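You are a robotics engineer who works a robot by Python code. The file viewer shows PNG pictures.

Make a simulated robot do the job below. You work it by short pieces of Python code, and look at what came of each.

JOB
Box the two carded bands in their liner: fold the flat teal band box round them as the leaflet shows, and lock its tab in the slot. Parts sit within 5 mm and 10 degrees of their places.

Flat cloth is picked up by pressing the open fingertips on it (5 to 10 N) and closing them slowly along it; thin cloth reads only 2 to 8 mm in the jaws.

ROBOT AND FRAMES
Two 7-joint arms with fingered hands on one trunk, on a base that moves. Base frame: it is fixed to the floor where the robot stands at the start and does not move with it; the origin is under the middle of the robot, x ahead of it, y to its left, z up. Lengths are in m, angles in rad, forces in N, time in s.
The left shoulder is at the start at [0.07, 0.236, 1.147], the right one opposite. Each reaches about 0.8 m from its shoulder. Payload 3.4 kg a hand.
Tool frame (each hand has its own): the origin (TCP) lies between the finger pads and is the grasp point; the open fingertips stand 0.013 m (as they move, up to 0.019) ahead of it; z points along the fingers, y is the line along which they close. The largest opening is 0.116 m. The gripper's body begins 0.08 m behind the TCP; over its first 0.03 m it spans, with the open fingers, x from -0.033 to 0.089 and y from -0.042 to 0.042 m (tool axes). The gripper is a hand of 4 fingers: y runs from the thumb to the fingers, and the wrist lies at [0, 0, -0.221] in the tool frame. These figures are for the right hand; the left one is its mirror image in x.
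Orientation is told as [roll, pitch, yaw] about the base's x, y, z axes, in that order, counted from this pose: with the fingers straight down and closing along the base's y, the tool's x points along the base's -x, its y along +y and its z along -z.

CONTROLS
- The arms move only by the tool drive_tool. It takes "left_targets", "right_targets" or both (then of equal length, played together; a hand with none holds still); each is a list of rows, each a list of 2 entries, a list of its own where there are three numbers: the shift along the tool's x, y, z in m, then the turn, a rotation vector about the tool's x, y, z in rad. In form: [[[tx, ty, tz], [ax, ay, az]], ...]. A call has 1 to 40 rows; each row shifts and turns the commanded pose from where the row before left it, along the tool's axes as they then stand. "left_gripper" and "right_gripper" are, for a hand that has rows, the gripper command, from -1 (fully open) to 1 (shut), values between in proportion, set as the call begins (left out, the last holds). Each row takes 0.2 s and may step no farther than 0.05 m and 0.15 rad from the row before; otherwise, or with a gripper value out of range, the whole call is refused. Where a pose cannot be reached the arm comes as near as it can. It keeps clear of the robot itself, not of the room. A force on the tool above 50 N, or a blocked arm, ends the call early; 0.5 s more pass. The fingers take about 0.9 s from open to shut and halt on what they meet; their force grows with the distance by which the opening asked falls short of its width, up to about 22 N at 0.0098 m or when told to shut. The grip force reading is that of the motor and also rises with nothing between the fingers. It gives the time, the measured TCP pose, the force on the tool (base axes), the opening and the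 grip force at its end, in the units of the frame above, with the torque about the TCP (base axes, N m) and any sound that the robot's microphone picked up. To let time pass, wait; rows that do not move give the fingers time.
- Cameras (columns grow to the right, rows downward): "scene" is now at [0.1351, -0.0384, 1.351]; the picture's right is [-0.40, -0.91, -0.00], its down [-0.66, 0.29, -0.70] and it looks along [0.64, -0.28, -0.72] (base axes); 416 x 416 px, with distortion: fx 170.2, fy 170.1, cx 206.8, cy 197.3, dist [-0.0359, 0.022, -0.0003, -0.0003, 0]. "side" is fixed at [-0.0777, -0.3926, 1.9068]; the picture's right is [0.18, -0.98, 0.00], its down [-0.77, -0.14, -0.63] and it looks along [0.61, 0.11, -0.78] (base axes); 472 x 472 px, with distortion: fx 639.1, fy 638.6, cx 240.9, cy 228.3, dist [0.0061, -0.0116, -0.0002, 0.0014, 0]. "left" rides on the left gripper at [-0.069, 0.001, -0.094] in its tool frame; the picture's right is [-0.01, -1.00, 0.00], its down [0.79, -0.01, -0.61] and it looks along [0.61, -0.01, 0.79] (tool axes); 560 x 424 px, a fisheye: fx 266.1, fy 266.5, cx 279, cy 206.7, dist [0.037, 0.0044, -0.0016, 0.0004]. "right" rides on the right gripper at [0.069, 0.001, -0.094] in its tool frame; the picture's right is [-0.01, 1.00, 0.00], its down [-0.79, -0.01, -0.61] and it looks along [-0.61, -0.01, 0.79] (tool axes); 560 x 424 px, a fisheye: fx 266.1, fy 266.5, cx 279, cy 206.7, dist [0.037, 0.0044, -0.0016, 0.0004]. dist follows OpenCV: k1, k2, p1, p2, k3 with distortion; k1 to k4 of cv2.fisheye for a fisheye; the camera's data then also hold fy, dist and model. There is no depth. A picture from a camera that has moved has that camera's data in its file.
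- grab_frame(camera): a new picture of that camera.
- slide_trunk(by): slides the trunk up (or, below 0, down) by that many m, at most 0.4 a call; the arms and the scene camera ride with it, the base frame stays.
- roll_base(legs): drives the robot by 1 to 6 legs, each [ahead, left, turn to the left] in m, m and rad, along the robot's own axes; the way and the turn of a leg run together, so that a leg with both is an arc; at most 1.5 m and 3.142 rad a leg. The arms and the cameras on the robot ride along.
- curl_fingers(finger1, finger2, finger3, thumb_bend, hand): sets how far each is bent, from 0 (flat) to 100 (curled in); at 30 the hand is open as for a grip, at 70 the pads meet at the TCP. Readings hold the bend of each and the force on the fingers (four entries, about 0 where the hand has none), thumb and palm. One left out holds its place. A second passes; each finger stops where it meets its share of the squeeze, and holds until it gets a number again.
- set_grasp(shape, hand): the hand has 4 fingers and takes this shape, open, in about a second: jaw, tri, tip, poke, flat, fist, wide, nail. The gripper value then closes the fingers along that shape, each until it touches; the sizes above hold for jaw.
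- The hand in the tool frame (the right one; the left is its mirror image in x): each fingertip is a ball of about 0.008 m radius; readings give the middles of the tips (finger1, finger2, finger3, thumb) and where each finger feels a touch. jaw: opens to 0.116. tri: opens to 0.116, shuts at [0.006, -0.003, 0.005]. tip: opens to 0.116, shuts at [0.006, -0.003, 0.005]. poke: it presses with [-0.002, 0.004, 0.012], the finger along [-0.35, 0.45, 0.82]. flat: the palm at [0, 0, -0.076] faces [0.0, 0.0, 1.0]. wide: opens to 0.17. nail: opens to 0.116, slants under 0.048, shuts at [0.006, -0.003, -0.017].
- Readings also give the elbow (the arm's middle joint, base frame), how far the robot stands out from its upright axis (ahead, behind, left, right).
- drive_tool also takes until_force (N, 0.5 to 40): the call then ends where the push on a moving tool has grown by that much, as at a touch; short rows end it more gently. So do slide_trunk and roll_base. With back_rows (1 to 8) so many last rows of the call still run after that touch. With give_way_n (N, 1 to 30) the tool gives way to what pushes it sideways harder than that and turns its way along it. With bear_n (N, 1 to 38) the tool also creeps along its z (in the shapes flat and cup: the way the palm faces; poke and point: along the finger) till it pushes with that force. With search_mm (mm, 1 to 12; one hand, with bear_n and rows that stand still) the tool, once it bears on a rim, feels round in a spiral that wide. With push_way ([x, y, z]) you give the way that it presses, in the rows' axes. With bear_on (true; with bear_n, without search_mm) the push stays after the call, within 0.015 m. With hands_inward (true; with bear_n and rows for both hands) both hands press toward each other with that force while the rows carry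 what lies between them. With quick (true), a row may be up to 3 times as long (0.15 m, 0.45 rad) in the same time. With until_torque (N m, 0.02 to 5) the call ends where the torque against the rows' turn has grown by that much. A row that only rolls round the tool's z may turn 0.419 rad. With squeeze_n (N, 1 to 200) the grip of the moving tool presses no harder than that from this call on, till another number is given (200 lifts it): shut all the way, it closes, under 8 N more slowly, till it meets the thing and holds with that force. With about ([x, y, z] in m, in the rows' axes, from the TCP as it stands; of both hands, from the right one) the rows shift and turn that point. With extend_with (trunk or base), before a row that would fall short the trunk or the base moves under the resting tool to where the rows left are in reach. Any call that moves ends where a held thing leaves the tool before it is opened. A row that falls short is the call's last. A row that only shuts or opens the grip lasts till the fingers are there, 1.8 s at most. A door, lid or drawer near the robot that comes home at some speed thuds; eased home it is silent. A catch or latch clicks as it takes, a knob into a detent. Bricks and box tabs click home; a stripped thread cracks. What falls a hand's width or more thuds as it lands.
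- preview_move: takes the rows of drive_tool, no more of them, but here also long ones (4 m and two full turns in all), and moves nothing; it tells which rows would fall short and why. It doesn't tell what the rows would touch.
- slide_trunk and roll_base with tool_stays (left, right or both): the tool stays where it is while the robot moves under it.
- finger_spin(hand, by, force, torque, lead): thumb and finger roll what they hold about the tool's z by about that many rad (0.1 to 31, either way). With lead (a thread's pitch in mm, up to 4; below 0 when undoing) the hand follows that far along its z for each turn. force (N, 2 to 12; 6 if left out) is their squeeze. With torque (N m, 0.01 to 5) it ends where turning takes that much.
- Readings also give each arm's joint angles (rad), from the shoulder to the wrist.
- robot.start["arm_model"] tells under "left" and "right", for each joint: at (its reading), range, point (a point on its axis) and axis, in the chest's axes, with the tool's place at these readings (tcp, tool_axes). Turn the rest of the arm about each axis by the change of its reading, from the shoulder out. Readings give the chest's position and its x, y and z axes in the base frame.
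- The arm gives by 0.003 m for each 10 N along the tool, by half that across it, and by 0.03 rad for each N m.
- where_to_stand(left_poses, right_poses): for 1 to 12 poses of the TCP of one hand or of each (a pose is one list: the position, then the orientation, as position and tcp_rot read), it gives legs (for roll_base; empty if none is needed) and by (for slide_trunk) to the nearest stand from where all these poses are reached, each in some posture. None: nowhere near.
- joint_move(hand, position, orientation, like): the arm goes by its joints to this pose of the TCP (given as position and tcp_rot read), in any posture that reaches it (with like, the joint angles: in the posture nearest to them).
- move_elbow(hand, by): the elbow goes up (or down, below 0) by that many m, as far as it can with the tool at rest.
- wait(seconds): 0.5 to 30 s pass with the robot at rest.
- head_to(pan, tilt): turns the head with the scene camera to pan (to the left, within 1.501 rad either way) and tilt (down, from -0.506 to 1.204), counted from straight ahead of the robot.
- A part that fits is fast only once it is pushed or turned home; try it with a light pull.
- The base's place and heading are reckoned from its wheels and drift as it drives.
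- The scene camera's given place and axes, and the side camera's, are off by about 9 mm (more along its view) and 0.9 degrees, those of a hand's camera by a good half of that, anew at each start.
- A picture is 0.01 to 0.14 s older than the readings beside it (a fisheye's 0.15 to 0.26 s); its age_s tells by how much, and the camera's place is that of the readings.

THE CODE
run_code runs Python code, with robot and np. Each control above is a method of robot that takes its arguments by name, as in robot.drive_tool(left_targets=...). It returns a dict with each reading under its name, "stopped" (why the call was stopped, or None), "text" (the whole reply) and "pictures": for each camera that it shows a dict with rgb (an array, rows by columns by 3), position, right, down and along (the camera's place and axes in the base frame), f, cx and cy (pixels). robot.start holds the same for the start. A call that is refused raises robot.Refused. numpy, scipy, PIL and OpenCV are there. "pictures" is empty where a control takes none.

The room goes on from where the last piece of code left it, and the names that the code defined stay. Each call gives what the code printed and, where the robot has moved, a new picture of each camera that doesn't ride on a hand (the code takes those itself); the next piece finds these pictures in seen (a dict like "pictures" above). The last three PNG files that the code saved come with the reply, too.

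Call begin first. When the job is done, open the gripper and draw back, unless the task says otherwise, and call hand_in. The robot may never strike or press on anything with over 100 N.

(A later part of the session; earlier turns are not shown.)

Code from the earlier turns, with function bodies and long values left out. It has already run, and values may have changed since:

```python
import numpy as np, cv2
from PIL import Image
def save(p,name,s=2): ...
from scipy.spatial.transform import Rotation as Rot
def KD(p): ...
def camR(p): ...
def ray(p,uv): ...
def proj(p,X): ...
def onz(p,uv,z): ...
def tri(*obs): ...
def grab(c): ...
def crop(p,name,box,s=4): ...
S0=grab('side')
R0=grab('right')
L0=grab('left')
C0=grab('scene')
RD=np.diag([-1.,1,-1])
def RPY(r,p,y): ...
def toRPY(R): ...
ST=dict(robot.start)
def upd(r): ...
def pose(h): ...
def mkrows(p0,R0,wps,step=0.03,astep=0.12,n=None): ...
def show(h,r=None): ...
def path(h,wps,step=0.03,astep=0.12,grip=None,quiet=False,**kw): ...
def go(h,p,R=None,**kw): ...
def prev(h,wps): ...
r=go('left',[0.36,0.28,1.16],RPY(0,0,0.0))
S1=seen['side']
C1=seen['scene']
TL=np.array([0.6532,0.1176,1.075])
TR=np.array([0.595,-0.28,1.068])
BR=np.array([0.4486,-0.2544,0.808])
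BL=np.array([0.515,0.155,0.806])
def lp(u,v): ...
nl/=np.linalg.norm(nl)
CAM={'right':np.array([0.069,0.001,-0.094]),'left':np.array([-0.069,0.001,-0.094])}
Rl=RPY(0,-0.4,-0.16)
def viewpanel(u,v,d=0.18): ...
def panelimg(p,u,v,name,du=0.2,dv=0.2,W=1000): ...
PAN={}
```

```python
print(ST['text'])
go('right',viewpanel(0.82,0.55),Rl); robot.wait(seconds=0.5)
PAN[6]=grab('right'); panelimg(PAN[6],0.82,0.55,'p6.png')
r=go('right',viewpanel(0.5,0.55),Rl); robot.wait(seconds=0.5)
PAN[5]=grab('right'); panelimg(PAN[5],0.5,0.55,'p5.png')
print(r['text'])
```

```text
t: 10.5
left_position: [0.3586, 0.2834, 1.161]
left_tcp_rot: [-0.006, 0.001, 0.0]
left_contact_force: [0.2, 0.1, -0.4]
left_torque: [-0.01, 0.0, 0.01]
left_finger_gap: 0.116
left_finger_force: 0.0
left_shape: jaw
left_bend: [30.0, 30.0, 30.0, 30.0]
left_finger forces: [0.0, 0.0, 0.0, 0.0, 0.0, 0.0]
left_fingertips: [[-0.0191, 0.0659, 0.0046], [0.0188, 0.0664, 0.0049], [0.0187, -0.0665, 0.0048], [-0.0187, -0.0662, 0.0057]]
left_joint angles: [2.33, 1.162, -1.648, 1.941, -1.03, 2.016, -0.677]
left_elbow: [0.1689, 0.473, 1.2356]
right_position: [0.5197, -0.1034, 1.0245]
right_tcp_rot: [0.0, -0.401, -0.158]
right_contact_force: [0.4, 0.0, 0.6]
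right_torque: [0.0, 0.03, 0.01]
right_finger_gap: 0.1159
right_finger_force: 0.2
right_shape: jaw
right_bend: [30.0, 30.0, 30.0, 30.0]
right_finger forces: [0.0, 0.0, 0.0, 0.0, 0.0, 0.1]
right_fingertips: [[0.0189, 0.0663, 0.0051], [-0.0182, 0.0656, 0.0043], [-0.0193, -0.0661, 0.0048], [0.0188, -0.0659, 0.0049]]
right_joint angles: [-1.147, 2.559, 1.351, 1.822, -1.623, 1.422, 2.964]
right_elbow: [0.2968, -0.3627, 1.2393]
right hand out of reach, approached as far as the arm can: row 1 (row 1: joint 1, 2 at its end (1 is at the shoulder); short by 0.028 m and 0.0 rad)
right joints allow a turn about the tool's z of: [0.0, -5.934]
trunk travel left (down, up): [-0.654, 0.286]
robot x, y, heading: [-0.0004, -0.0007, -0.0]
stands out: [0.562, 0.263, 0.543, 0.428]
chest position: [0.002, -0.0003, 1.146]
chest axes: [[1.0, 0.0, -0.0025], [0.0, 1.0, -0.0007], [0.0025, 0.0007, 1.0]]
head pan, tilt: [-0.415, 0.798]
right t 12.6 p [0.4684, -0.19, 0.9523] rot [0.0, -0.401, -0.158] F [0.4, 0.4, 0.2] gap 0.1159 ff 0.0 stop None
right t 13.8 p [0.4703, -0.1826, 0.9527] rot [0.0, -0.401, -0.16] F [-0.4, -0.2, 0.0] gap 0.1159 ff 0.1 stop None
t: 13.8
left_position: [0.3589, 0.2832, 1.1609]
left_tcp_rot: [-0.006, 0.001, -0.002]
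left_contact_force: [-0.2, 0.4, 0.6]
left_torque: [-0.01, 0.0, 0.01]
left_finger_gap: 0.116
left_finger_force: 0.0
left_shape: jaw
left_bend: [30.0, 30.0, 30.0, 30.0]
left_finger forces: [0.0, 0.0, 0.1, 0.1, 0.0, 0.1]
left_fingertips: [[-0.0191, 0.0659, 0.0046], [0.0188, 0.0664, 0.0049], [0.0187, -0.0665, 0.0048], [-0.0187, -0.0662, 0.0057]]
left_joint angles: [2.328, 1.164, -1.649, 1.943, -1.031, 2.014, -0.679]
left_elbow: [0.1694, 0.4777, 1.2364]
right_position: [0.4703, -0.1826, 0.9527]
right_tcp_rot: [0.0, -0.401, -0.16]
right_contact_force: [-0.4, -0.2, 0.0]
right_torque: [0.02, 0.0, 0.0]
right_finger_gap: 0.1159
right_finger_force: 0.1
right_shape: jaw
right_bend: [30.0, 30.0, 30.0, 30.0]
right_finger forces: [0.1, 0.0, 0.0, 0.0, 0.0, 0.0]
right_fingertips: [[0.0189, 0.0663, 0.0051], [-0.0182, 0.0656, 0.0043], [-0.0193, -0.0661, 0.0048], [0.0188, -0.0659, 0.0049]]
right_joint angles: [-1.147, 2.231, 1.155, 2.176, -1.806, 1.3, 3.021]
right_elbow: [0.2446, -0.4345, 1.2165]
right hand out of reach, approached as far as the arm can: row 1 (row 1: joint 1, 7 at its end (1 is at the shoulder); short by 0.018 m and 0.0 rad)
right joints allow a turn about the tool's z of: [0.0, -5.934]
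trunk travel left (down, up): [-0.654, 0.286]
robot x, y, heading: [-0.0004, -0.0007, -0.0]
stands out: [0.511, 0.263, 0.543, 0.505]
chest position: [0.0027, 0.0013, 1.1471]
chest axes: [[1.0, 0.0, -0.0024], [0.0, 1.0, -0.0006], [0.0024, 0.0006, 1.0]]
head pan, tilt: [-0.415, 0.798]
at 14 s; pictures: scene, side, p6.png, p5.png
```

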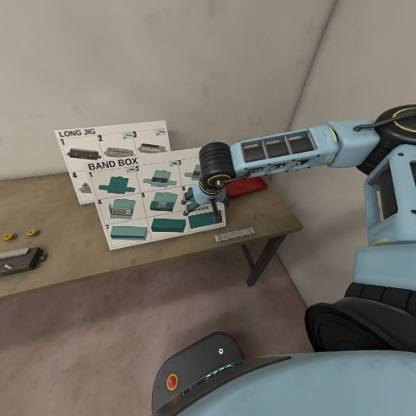

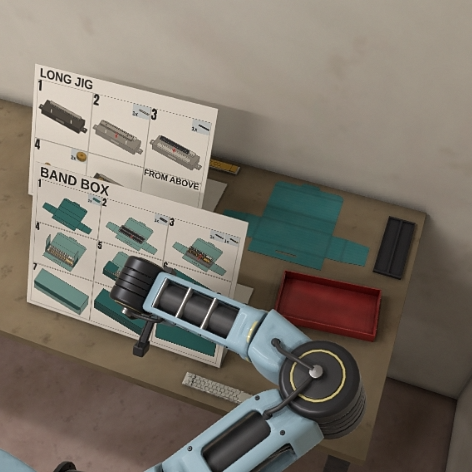

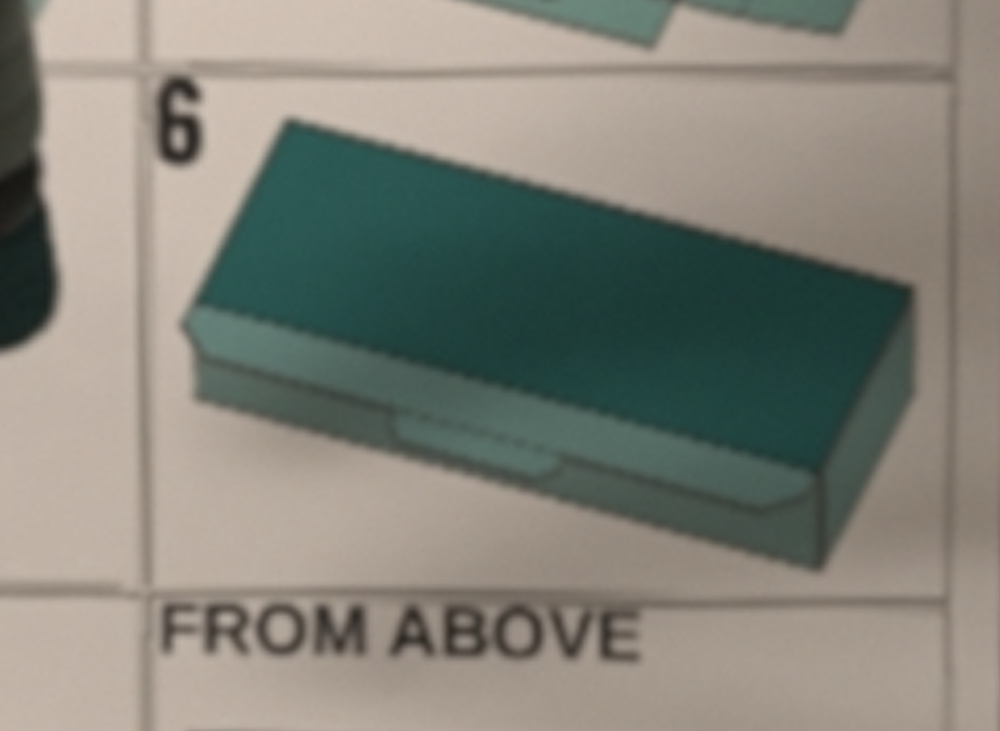

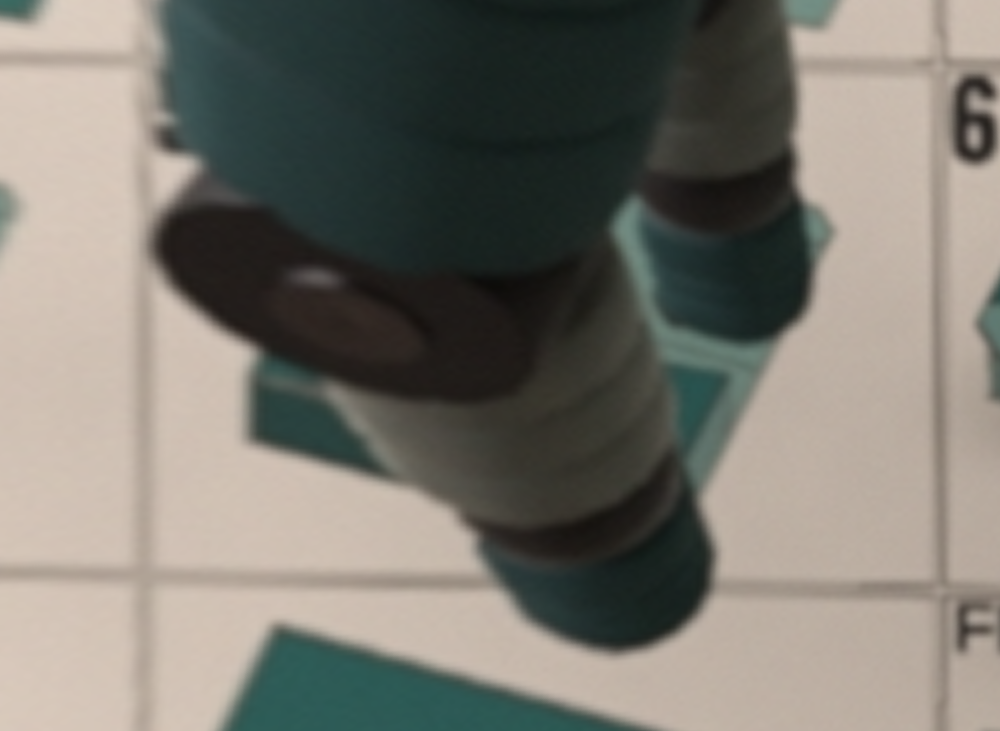

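```python
go('right',viewpanel(0.85,0.55,0.2),Rl)
r=upd(robot.roll_base(legs=[[0.01,0.14,0]])); print(r['robot x, y, heading'],r['stopped'])
go('right',viewpanel(0.5,0.55),Rl); robot.wait(seconds=0.5)
PAN[5]=grab('right'); panelimg(PAN[5],0.5,0.55,'p5.png')
go('right',viewpanel(0.55,0.55,0.2),Rl)
r=upd(robot.roll_base(legs=[[0.01,0.14,0]])); print(r['robot x, y, heading'],r['stopped'])
go('right',viewpanel(0.18,0.55),Rl); robot.wait(seconds=0.5)
PAN[4]=grab('right'); panelimg(PAN[4],0.18,0.55,'p4.png')
go('right',viewpanel(0.18,0.8),Rl); robot.wait(seconds=0.5)
PAN[7]=grab('right'); panelimg(PAN[7],0.18,0.82,'p7.png')
```

```text
right t 15.0 p [0.4477, -0.199, 0.9601] rot [0.003, -0.396, -0.16] F [-0.3, 0.2, -0.5] gap 0.1159 ff 0.0 stop None
[0.0104, 0.1417, 0.005] None
right t 17.8 p [0.4856, -0.0599, 0.9513] rot [0.004, -0.4, -0.158] F [-0.7, -1.0, -0.1] gap 0.1159 ff 0.2 stop None
right t 19.1 p [0.4657, -0.0762, 0.9578] rot [0.0, -0.401, -0.162] F [0.7, -1.1, 0.6] gap 0.1159 ff 0.0 stop None
[0.0204, 0.2844, 0.009] None
right t 21.9 p [0.5065, 0.0705, 0.9509] rot [-0.003, -0.4, -0.159] F [0.2, -0.6, -0.2] gap 0.1159 ff 0.1 stop None
right t 23.4 p [0.488, 0.0767, 0.912] rot [0.007, -0.398, -0.158] F [-0.5, 0.3, 0.5] gap 0.1159 ff 0.0 stop None
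at 24 s; pictures: scene, side, p5.png, p4.png, p7.png
```

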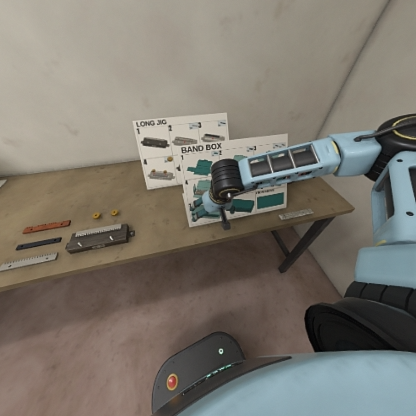

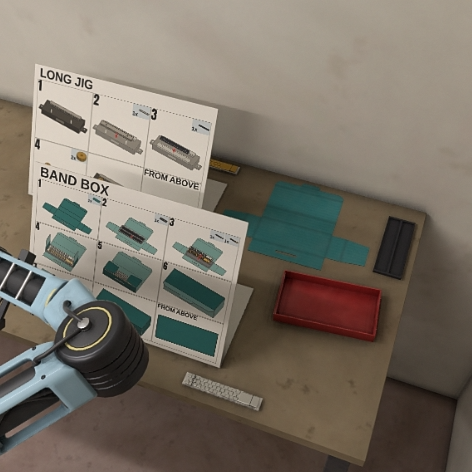

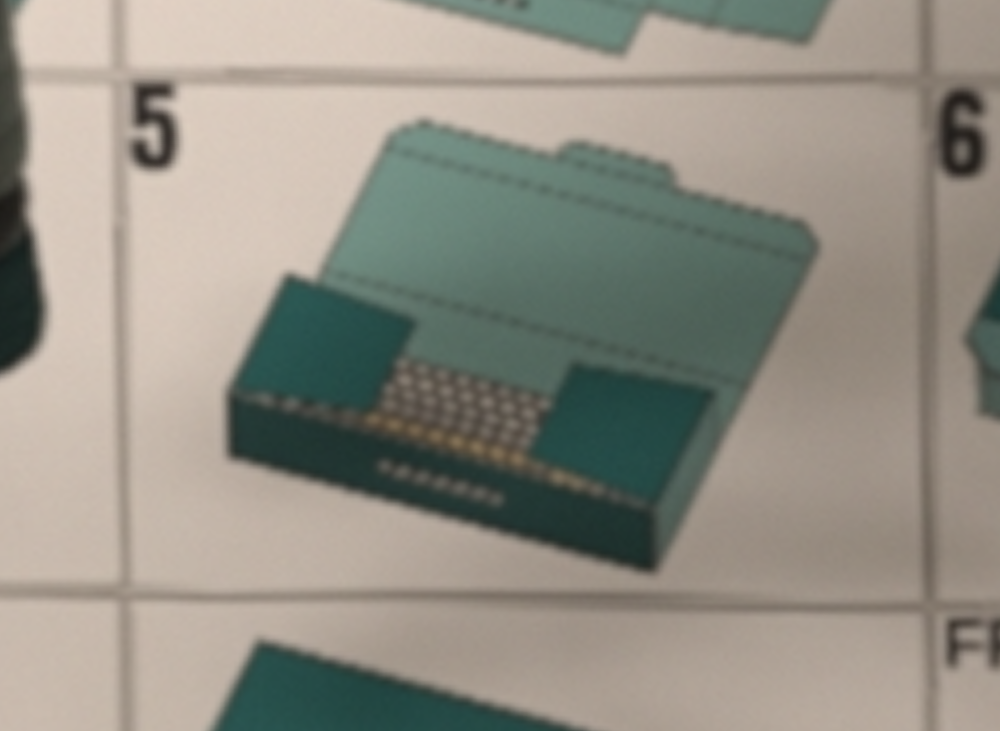

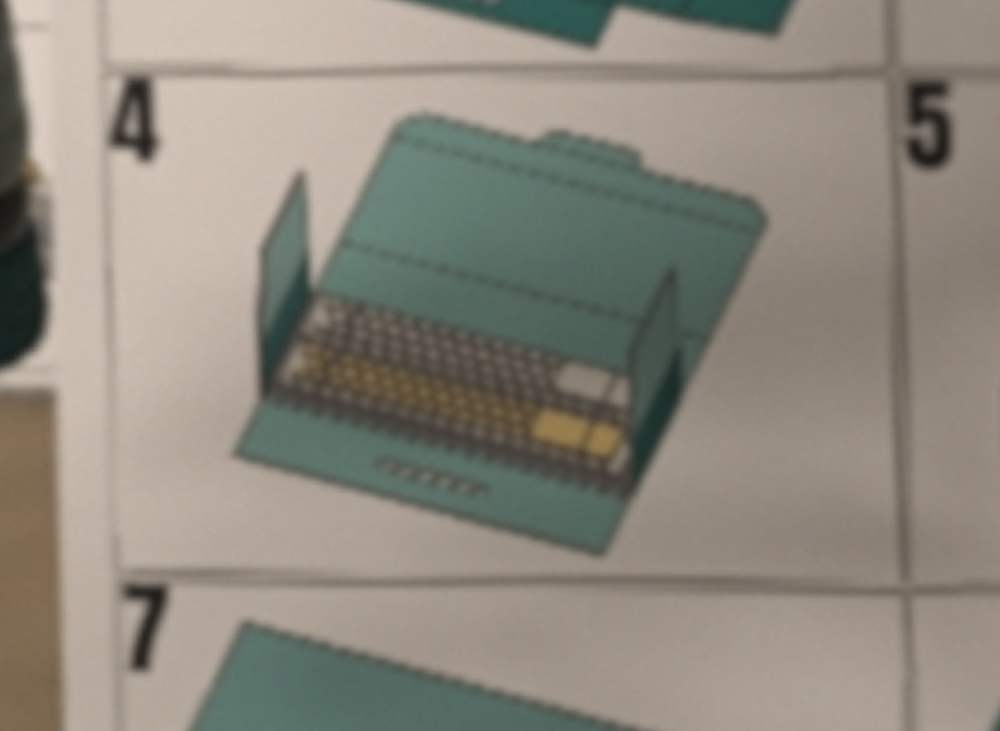

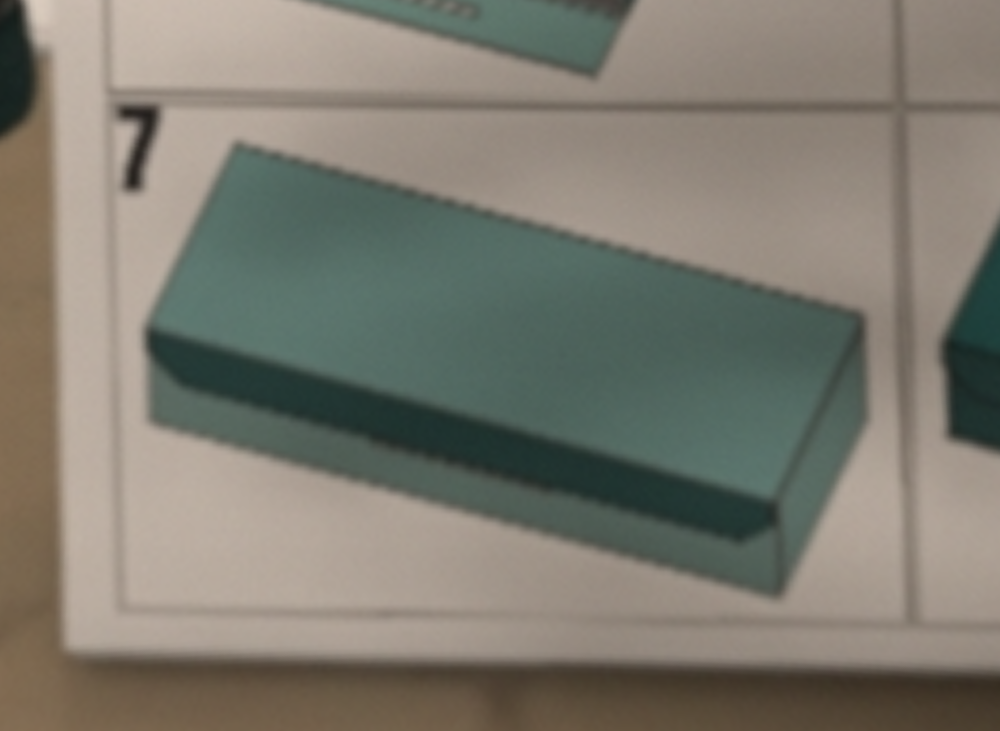

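```python
go('right',viewpanel(0.2,0.26),Rl); robot.wait(seconds=0.5)
PAN[1]=grab('right'); panelimg(PAN[1],0.2,0.26,'p1.png')
go('right',[0.40,-0.12,1.12],RPY(0,-0.2,-0.16))
r=upd(robot.head_to(pan=0.3,tilt=0.75)); 
p=grab('scene'); save(p,'a.png',2.5)
```

```text
right t 25.5 p [0.5464, 0.0474, 1.0268] rot [-0.005, -0.398, -0.164] F [0.2, -0.4, -0.2] gap 0.1159 ff 0.0 stop None
right t 28.7 p [0.3996, -0.119, 1.1229] rot [-0.002, -0.198, -0.152] F [0.1, 0.1, 0.4] gap 0.1159 ff 0.0 stop None
at 30 s; pictures: scene, side, p1.png, a.png
```

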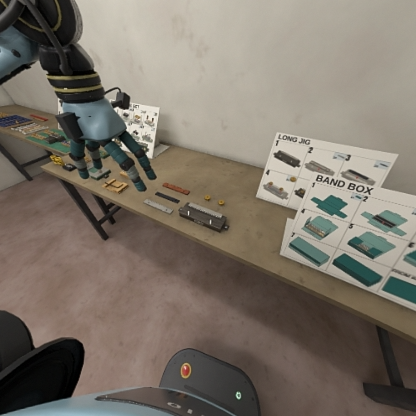

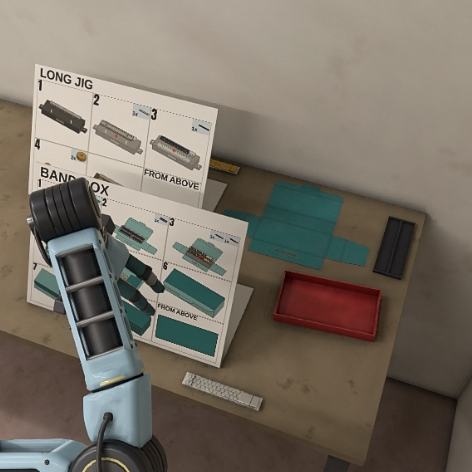

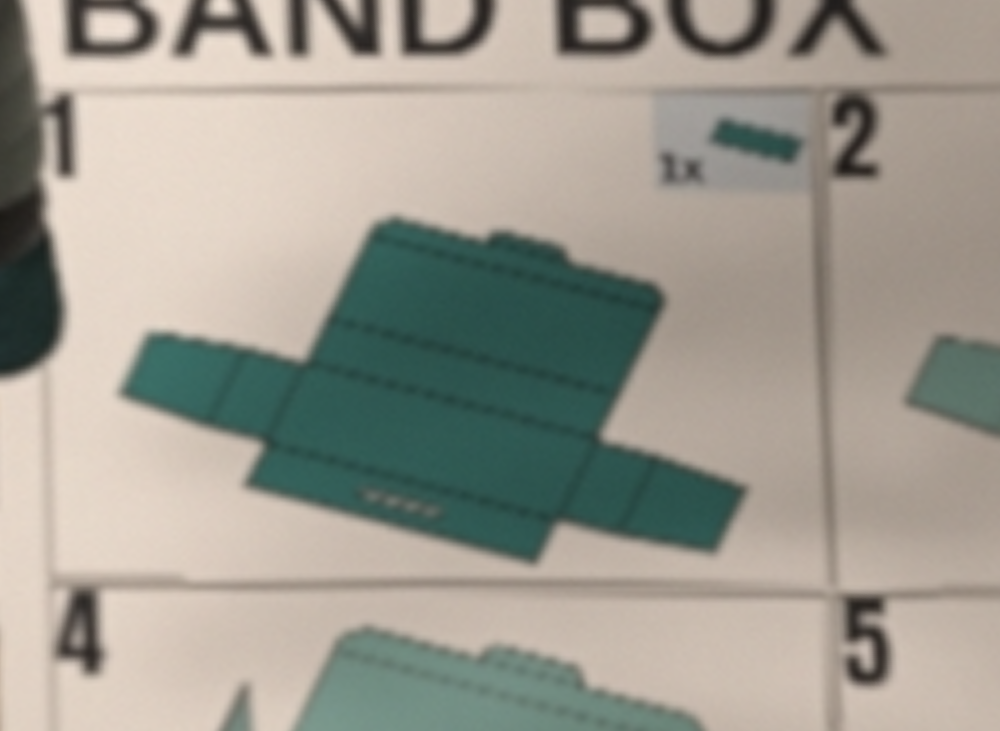

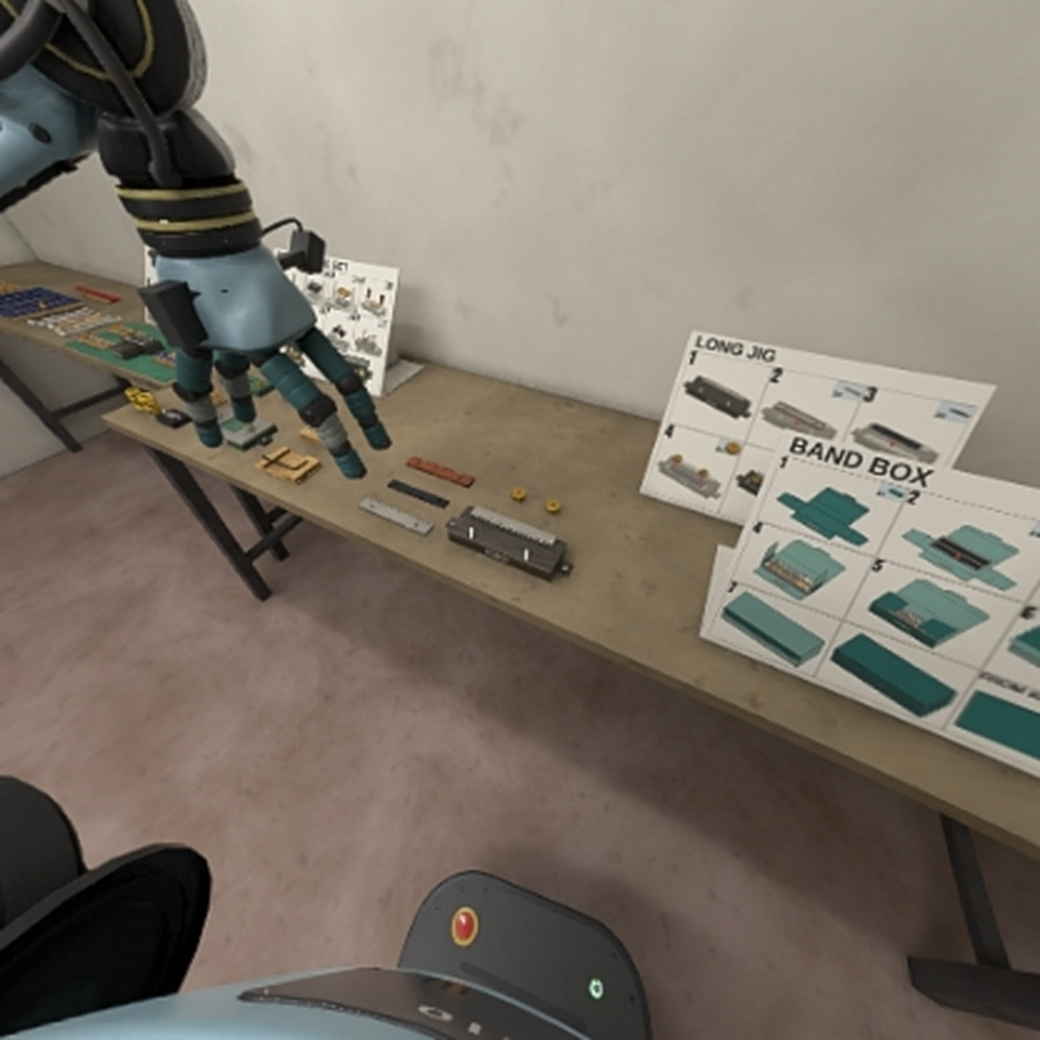

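```python
go('right',[0.25,-0.02,1.25],RPY(0,-0.2,-0.16))
upd(robot.head_to(pan=-0.7,tilt=0.8)); H1=grab('scene'); save(H1,'a.png',2.5)
upd(robot.head_to(pan=-1.45,tilt=0.7)); H2=grab('scene'); save(H2,'b.png',2.5)
H3=grab('right'); save(H3,'c.png',2)
```

```text
right t 32.4 p [0.2498, -0.0199, 1.2495] rot [0.002, -0.203, -0.161] F [-0.4, -0.2, 0.6] gap 0.1159 ff 0.0 stop None
at 36 s; pictures: scene, side, a.png, b.png, c.png
```

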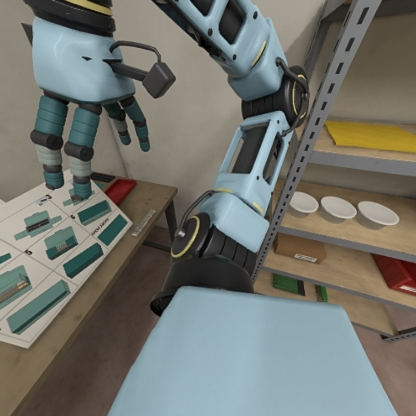

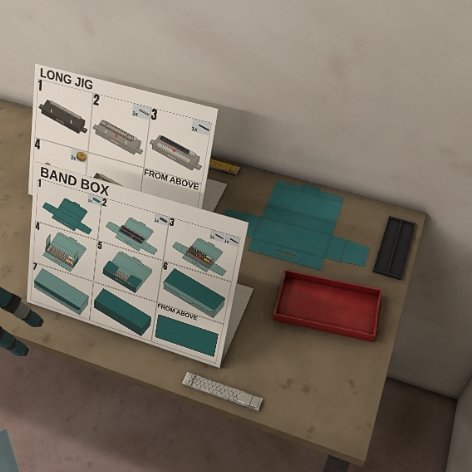

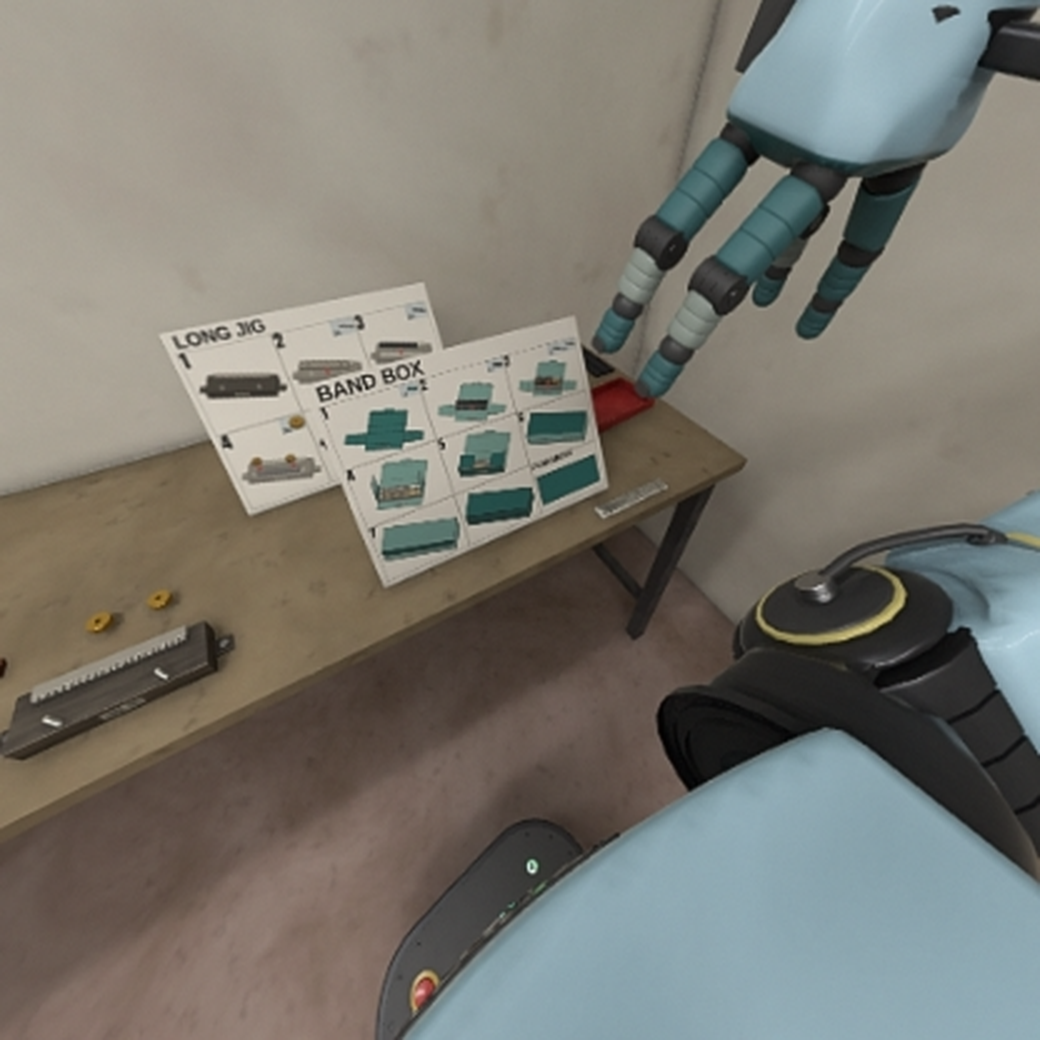

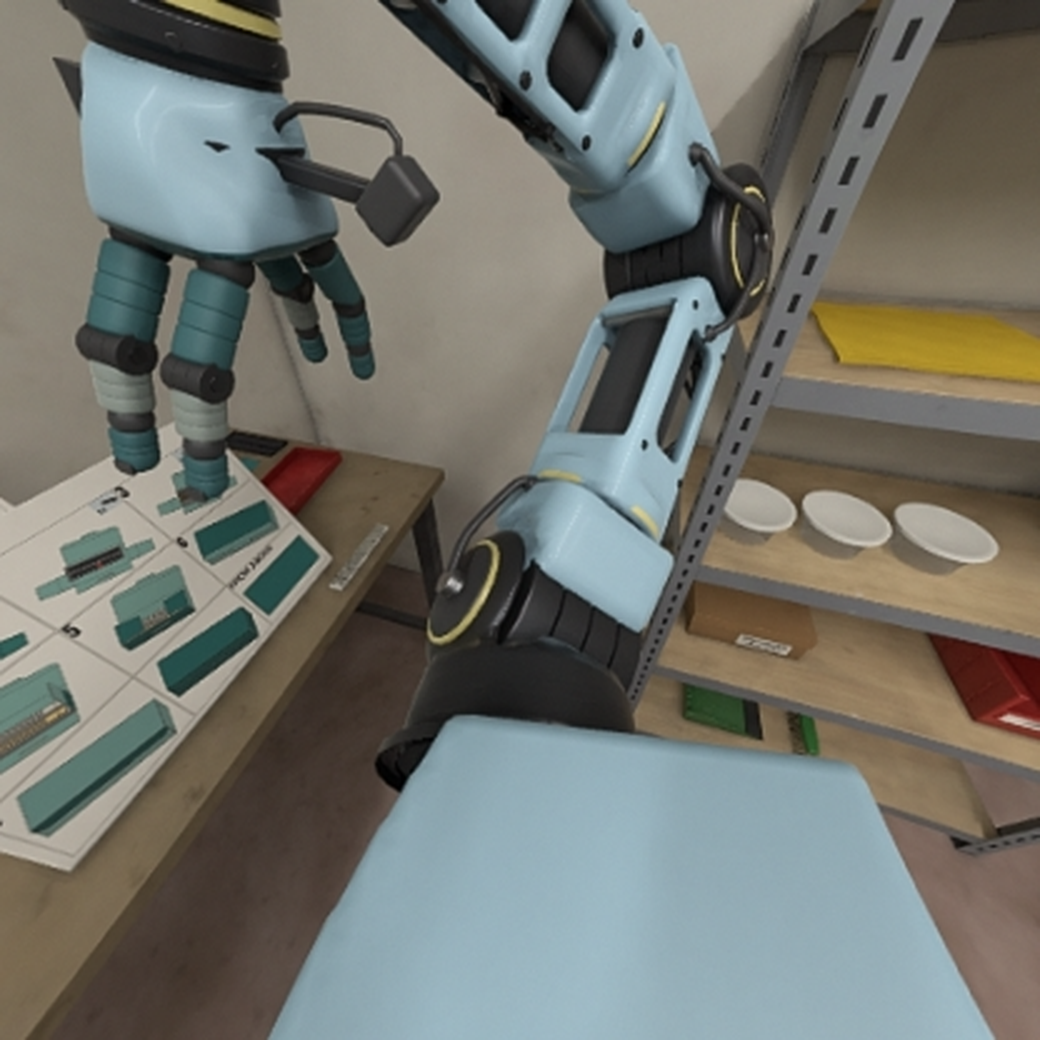

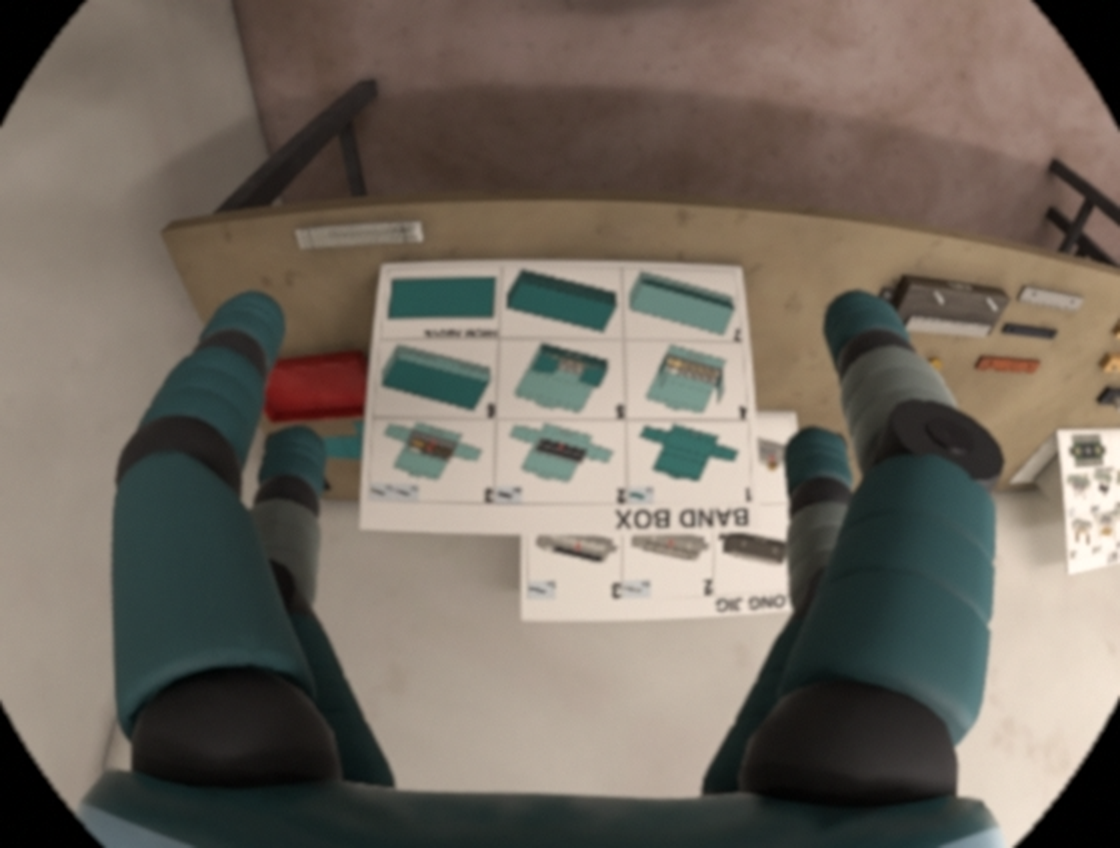

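```python
print('leg foot',onz(H3,[(186,43)],0),onz(H1,[(254,254)],0),onz(C0,[(250,286)],0),onz(R0,[(268,54)],0))
print('right wall foot',onz(H3,[(117,0),(134,80)],0),onz(R0,[(193,0),(186,165)],0),onz(S0,[(387,378),(471,408)],0))
print('back wall foot',onz(R0,[(186,165),(200,166)],0))
print('shelf post', onz(L0,[(343,162),(403,174)],0), tri((H2,(254,280)),(L0,(343,162))))
print('table front edge',onz(H3,[(82,116),(200,101),(400,106)],0.8), onz(S0,[(0,327),(369,465)],0.8))
print('table back edge',onz(S0,[(0,98),(250,167),(426,213)],0.8))
print('base front',onz(L0,[(240,95),(275,92),(310,97),(220,130),(330,130)],0.25))
print(ray(H2,[(254,280),(370,0)]),H2['position'])
print(ST['stands out'])
```

```text
leg foot [[ 0.3902 -0.4949  0.    ]] [[ 0.3811 -0.4974  0.    ]] [[ 0.3697 -0.4903  0.    ]] [[ 0.3763 -0.4965  0.    ]]
right wall foot [[ 0.0596 -0.7588  0.    ]
 [ 0.4918 -0.8533  0.    ]] [[ 0.1294 -0.7883  0.    ]
 [ 0.8848 -0.9242  0.    ]] [[ 0.9034 -0.6869  0.    ]
 [ 0.8498 -0.948   0.    ]]
back wall foot [[ 0.8848 -0.9242  0.    ]
 [ 0.8935 -0.851   0.    ]]
shelf post [[-0.1525 -0.3494  0.    ]
 [-0.2116 -0.7124  0.    ]] (array([-0.1809, -0.391 ,  0.0204]), [0.0541, 0.0541])
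table front edge [[ 0.33   -0.5337  0.8   ]
 [ 0.3844 -0.2149  0.8   ]
 [ 0.4644  0.225   0.8   ]] [[ 0.4607  0.1924  0.8   ]
 [ 0.3241 -0.54    0.8   ]]
table back edge [[ 1.1123  0.4805  0.8   ]
 [ 0.9838 -0.2165  0.8   ]
 [ 0.9144 -0.6326  0.8   ]]
base front [[ 0.2496  0.1296  0.25  ]
 [ 0.2594  0.0024  0.25  ]
 [ 0.2433 -0.1248  0.25  ]
 [ 0.1132  0.2157  0.25  ]
 [ 0.1158 -0.2103  0.25  ]]
[[-0.1945 -0.4182 -0.8873]
 [-0.4185 -0.8995  0.1252]] [0.0814 0.1887 1.361 ]
[0.454, 0.263, 0.542, 0.528]
at 36 s; pictures: none, as the robot has not moved
```

```python
import time
TY=-0.184
RT=Rot.from_euler('z',TY).as_matrix()
def T2B(p): return np.array(p,float)@RT.T
def B2T(p): return np.array(p,float)@RT
AM=robot.start['arm_model']
def fk(h,q,chest=None):
    m=AM[h]; R=np.eye(3);t=np.zeros(3);pts=[];axs=[]
    for i in range(7):
        a=np.array(m['axis'][i]);a=a/np.linalg.norm(a);c=np.array(m['point'][i])
        pts.append(R@c+t);axs.append(R@a)
        Ri=Rot.from_rotvec(a*(q[i]-m['at'][i])).as_matrix()
        t=t+R@(c-Ri@c);R=R@Ri
    p=R@np.array(m['tcp'])+t; Rt=R@np.array(m['tool_axes']).T
    if chest is None: chest=(np.array(ST['chest position']),np.array(ST['chest axes']).T)
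    cp,cR=chest
    return cR@p+cp,cR@Rt,np.array(pts)@cR.T+cp,np.array(axs)@cR.T
for h in ['left','right']:
    p,R,pts,ax=fk(h,ST[h+'_joint angles']); print(h,p,ST[h+'_position'],toRPY(R),ST[h+'_tcp_rot'],pts[3],ST[h+'_elbow'],ST[h+'_joint angles'])
    print(np.linalg.norm(np.diff(pts,axis=0),axis=1))
p,R,pts,ax=fk('right',np.zeros(7),(np.zeros(3),np.eye(3)));print(p,R,pts,ax,sep='\n')
p,R,pts,ax=fk('left',np.zeros(7),(np.zeros(3),np.eye(3)));print(p,R,pts,ax,sep='\n')
```

```text
left [0.3743 0.5686 1.1602] [0.376, 0.5663, 1.1592] [-0.007  -0.0033  0.0022] [-0.005, 0.0, 0.002] [0.1856 0.7617 1.2371] [0.1874, 0.7597, 1.2376] [2.325, 1.162, -1.651, 1.941, -1.035, 2.011, -0.681]
[0.0669 0.0821 0.1936 0.1013 0.2064 0.055 ]
right [ 0.2468 -0.0168  1.2491] [0.2497, -0.02, 1.2495] [ 0.0024 -0.2033 -0.1581] [0.003, -0.201, -0.161] [ 0.001  -0.1644  1.2969] [0.0022, -0.1666, 1.3004] [0.688, 2.21, 0.34, 2.075, -0.6, 1.934, 2.361]
[0.0669 0.0821 0.1936 0.1013 0.2063 0.055 ]
[ 0.0694 -0.2356 -0.7978]
[[ 0.0001  1.      0.0022]
 [ 1.     -0.0001 -0.0016]
 [-0.0016  0.0022 -1.    ]]
[[ 0.0674 -0.1673  0.0005]
 [ 0.0674 -0.2342  0.0006]
 [ 0.0676 -0.2344 -0.0815]
 [ 0.0967 -0.2347 -0.2729]
 [ 0.0683 -0.2349 -0.3701]
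 [ 0.0688 -0.2352 -0.5764]
 [ 0.0689 -0.2353 -0.6314]]
[[ 0.     -1.      0.0017]
 [-1.     -0.     -0.0022]
 [ 0.0023 -0.0017 -1.    ]
 [ 0.0001 -1.      0.0017]
 [ 0.0022 -0.0016 -1.    ]
 [-0.0001 -1.      0.0016]
 [ 0.0022 -0.0016 -1.    ]]
[ 0.069   0.2367 -0.7986]
[[ 0.0001  1.      0.0021]
 [ 1.     -0.0001 -0.0017]
 [-0.0017  0.0021 -1.    ]]
[[ 0.0674  0.1711  0.    ]
 [ 0.0673  0.238  -0.0001]
 [ 0.0676  0.2378 -0.0822]
 [ 0.0967  0.2375 -0.2736]
 [ 0.0682  0.2373 -0.3707]
 [ 0.0686  0.237  -0.5771]
 [ 0.0687  0.2369 -0.6321]]
[[ 0.     -1.      0.0017]
 [ 1.     -0.      0.0023]
 [-0.0024  0.0017  1.    ]
 [-0.0001 -1.      0.0017]
 [-0.0022  0.0017  1.    ]
 [-0.0001 -1.      0.0017]
 [-0.0021  0.0017  1.    ]]
at 36 s; pictures: none, as the robot has not moved
```

```python
L1=grab('left'); save(L1,'a.png',2); print(L1['position'],ST['robot x, y, heading'],ST['chest position'])
print(onz(L0,[(250,168),(302,169)],0.25),onz(L0,[(250,168),(302,169)],0.3))
```

```text
[0.4467 0.5663 1.2557] [0.0204, 0.2844, 0.009] [0.0199, 0.2834, 1.1469]
[[-0.0573  0.106   0.25  ]
 [-0.0604 -0.1104  0.25  ]] [[-0.0296  0.0999  0.3   ]
 [-0.0325 -0.1053  0.3   ]]
at 36 s; pictures: a.png
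```

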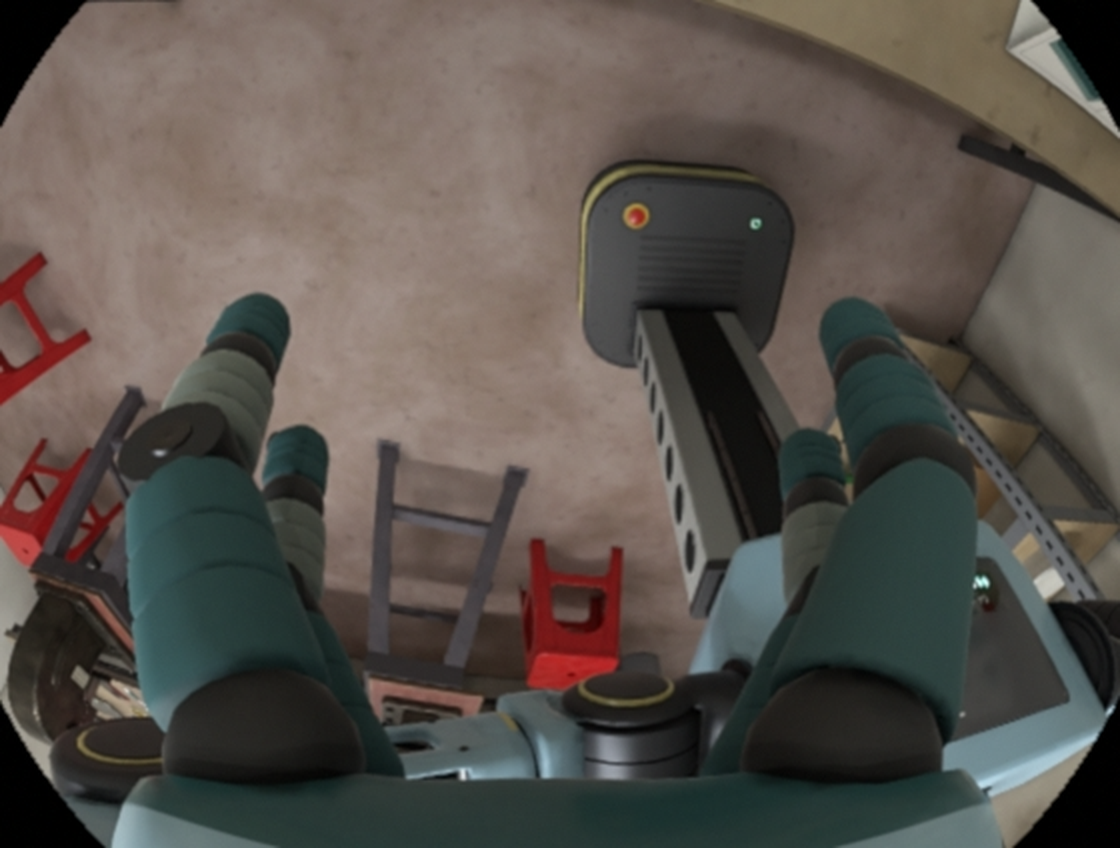

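```python
def base_to(U,V,head=TY,**kw):
    x,y,th=ST['robot x, y, heading']; tgt=T2B([U,V,0])[:2]; d=tgt-np.array([x,y])
    legs=[]
    if abs(head-th)>0.01: legs.append([0,0,head-th]); th=head
    c,s=np.cos(th),np.sin(th); legs.append([c*d[0]+s*d[1],-s*d[0]+c*d[1],0])
    r=upd(robot.roll_base(legs=legs,**kw)); x,y,th=ST['robot x, y, heading']
    print('base',B2T([x,y,0])[:2],th,r['stopped'],ST['stands out']); return r
upd(robot.slide_trunk(by=0.10))
upd(robot.head_to(pan=-0.2,tilt=0.85))
base_to(0.18,0.25)
base_to(0.25,-0.08)
print(ST['text'])
```

```text
base [0.1776 0.2471] -0.18 None [0.453, 0.263, 0.542, 0.526]
base [ 0.2521 -0.0683] -0.178 None [0.455, 0.263, 0.541, 0.527]
t: 45.1
left_position: [0.6353, 0.0979, 1.2598]
left_tcp_rot: [-0.005, 0.0, -0.178]
left_contact_force: [-0.1, -0.7, 0.3]
left_torque: [0.03, -0.02, -0.01]
left_finger_gap: 0.116
left_finger_force: 0.0
left_shape: jaw
left_bend: [30.0, 30.0, 30.0, 30.0]
left_finger forces: [0.0, 0.1, 0.0, 0.0, 0.1, 0.0]
left_fingertips: [[-0.0191, 0.0659, 0.0046], [0.0188, 0.0664, 0.0049], [0.0187, -0.0665, 0.0048], [-0.0187, -0.0662, 0.0057]]
left_joint angles: [2.327, 1.161, -1.651, 1.939, -1.033, 2.012, -0.681]
left_elbow: [0.4818, 0.3222, 1.3391]
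right_position: [0.4056, -0.457, 1.3487]
right_tcp_rot: [0.005, -0.201, -0.34]
right_contact_force: [0.6, -0.2, 0.2]
right_torque: [0.03, -0.01, 0.0]
right_finger_gap: 0.1159
right_finger_force: 0.1
right_shape: jaw
right_bend: [30.0, 30.0, 30.0, 30.0]
right_finger forces: [0.1, 0.1, 0.0, 0.0, 0.0, 0.0]
right_fingertips: [[0.0189, 0.0663, 0.0051], [-0.0182, 0.0656, 0.0043], [-0.0193, -0.0661, 0.0048], [0.0188, -0.0659, 0.0049]]
right_joint angles: [0.688, 2.218, 0.337, 2.07, -0.597, 1.932, 2.354]
right_elbow: [0.1372, -0.5535, 1.3982]
trunk travel left (down, up): [-0.753, 0.187]
robot x, y, heading: [0.2353, -0.1133, -0.178]
stands out: [0.455, 0.263, 0.541, 0.527]
chest position: [0.2339, -0.117, 1.2463]
chest axes: [[0.9844, -0.176, -0.0014], [0.176, 0.9844, 0.0009], [0.0012, -0.0012, 1.0]]
head pan, tilt: [-0.201, 0.852]
at 45 s; pictures: scene, side
```

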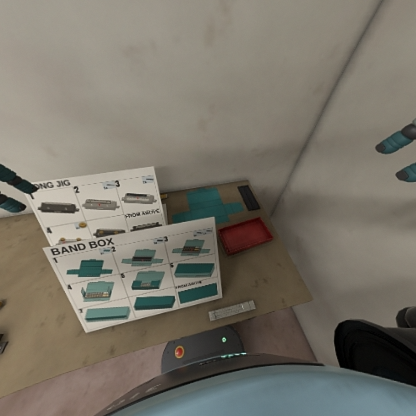

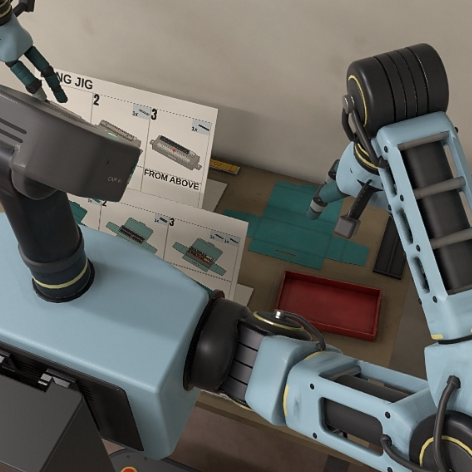

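```python
from scipy.optimize import least_squares
def TR_(r,p,y): return RT@RPY(r,p,y)
def poseT(h):
    p,R=pose(h); return B2T(p),RT.T@R
def goT(h,p,R=None,**kw):
    return pathT(h,[(p,R)],**kw)
def pathT(h,wps,quiet=False,**kw):
    r=path(h,[(T2B(p),None if R is None else RT@R) for p,R in wps],quiet=True,**kw)
    if not quiet: showT(h,r)
    return r
BASEKEYS=set(robot.start.keys())
def extra(r):
    out=[]
    for l in r['text'].split('\n'):
        k=l.split(':')[0]
        if k in BASEKEYS or 'joints allow' in l or l.startswith('at '): continue
        out.append(l)
    return out
def showT(h,r=None):
    p,R=poseT(h)
    print(h,'t',ST['t'],'p',p,'rpy',toRPY(R).round(3),'F',B2T(ST[h+'_contact_force']).round(1),'gap',ST[h+'_finger_gap'],'ff',ST[h+'_finger_force'],'stop',ST.get('stopped'), extra(r) if r else '')
print([B2T(x) for x in (TL,TR,BR,BL)],B2T([0.9332,0.2368,1.0748]),B2T([0.8731,-0.1696,1.0686]))
print('jig base',B2T(onz(S0,[(227,183),(214,211)],0.8)),'band base',B2T(onz(S0,[(253,288),(222,362)],0.8)))
def quadpts(a,b,c,d,n=14):
    u,v=np.meshgrid(np.linspace(0,1,n*2),np.linspace(0,1,n));u=u.reshape(-1,1);v=v.reshape(-1,1)
    return (1-v)*((1-u)*a+u*b)+v*((1-u)*d+u*c)
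A=np.array
OBS=np.r_[quadpts(A([0.635,0.245,1.075]),A([0.635,-0.17,1.075]),A([0.485,-0.17,0.8]),A([0.485,0.245,0.8])),
          quadpts(A([0.885,0.405,1.075]),A([0.885,-0.01,1.075]),A([0.735,-0.01,0.8]),A([0.735,0.405,0.8]))]
WALLU=1.025
def segd(P,a,b):
    t=np.clip((P-a)@(b-a)/max((b-a)@(b-a),1e-12),0,1); return np.linalg.norm(P-a-t[:,None]*(b-a),axis=1).min()
def caps(h,q,chest=None):
    p,R,pts,ax=fk(h,q,chest); p=B2T(p);R=RT.T@R;pts=B2T(pts);ax=B2T(ax); s=1 if h=='right' else -1
    return [('upper',pts[1],pts[3],0.06),('fore',pts[3],pts[5],0.05),('wrist',pts[5]-ax[5]*0.025,pts[5]+ax[5]*0.025,0.048),
      ('neck',pts[5],p+R@A([0,0,-0.11]),0.045),('cam',p+R@A([s*0.03,0,-0.11]),p+R@A([s*0.075,0,-0.10]),0.018),('fing',p+R@A([0,0,-0.11]),p+R@A([0,0,-0.03]),0.035)]
def clear(h,q,chest=None):
    best=(9,'')
    for n,a,b,r in caps(h,q,chest):
        for d,w in ((segd(OBS,a,b)-r,'leaflet'),(WALLU-max(a[0],b[0])-r,'wall'),(min(a[1],b[1])+0.75-r,'rwall'),((min(a[2],b[2])-0.8-r) if n!='fing' else 1,'table')):
            if d<best[0]: best=(round(d,3),n+'-'+w)
    return best
def ik(h,pT,R_T,q0,chest=None,w=0.002):
    rg=np.array(AM[h]['range']);p=T2B(pT);R=RT@R_T
    def f(q):
        a,b,_,_=fk(h,q,chest); return np.r_[a-p,0.3*Rot.from_matrix(R.T@b).as_rotvec(),w*(q-q0)]
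    s=least_squares(f,np.clip(q0,rg[:,0]+0.03,rg[:,1]-0.03),bounds=(rg[:,0]+0.02,rg[:,1]-0.02),max_nfev=60)
    return s.x,np.linalg.norm(s.fun[:6])
def margin(h,q):
    rg=np.array(AM[h]['range']); return np.minimum(q-rg[:,0],rg[:,1]-q).min()
def postures(h,pT,R_T,n=25,chest=None,top=6):
    rg=np.array(AM[h]['range']);rs=np.random.RandomState(1);out=[]
    for i in range(n):
        q,e=ik(h,pT,R_T,rs.uniform(rg[:,0],rg[:,1]),chest,w=0.0003)
        if e<0.002: out.append((margin(h,q),q))
    out.sort(key=lambda x:-x[0])
    for m,q in out[:top]: print(round(m,2),q.round(2),clear(h,q,chest),'elbow',caps(h,q,chest)[0][2].round(2))
    return out
t=time.time()
o=postures('right',A([0.78,-0.22,0.95]),RPY(0,0,0),top=12);print(time.time()-t)
```

```text
[array([0.6207, 0.2351, 1.075 ]), array([ 0.6362, -0.1664,  1.068 ]), array([ 0.4876, -0.168 ,  0.808 ]), array([0.4779, 0.2466, 0.806 ])] [0.8741 0.4035 1.0748] [ 0.8894 -0.007   1.0686]
jig base [[ 0.9383 -0.0008  0.8   ]
 [ 0.8476 -0.0055  0.8   ]] band base [[ 0.6842 -0.1608  0.8   ]
 [ 0.5058 -0.1644  0.8   ]]
0.54 [ 1.4   0.58 -1.56  1.43 -1.7   1.47  2.43] (np.float64(0.072), 'cam-leaflet') elbow [ 0.56 -0.43  1.21]
0.44 [ 1.27  0.57 -1.38  1.43  1.32 -1.56 -0.73] (np.float64(0.072), 'cam-leaflet') elbow [ 0.56 -0.43  1.18]
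0.43 [ 1.26  0.57 -1.35  1.43 -1.84  1.58  2.41] (np.float64(0.072), 'cam-leaflet') elbow [ 0.56 -0.43  1.18]
0.37 [ 1.83  0.46 -2.2   1.43 -1.24  1.12  2.4 ] (np.float64(0.072), 'cam-leaflet') elbow [ 0.57 -0.4   1.3 ]
0.21 [ 0.98  0.46 -0.93  1.43  0.99 -1.8  -0.83] (np.float64(0.072), 'cam-leaflet') elbow [ 0.54 -0.4   1.12]
0.1 [ 1.98  0.33 -2.46  1.43 -0.97  0.96  2.3 ] (np.float64(0.072), 'cam-leaflet') elbow [ 0.57 -0.38  1.33]
0.03 [ 2.02  0.28 -2.53  1.43  2.26 -0.92 -0.88] (np.float64(0.072), 'cam-leaflet') elbow [ 0.57 -0.36  1.34]
4.786604881286621
at 45 s; pictures: none, as the robot has not moved
```

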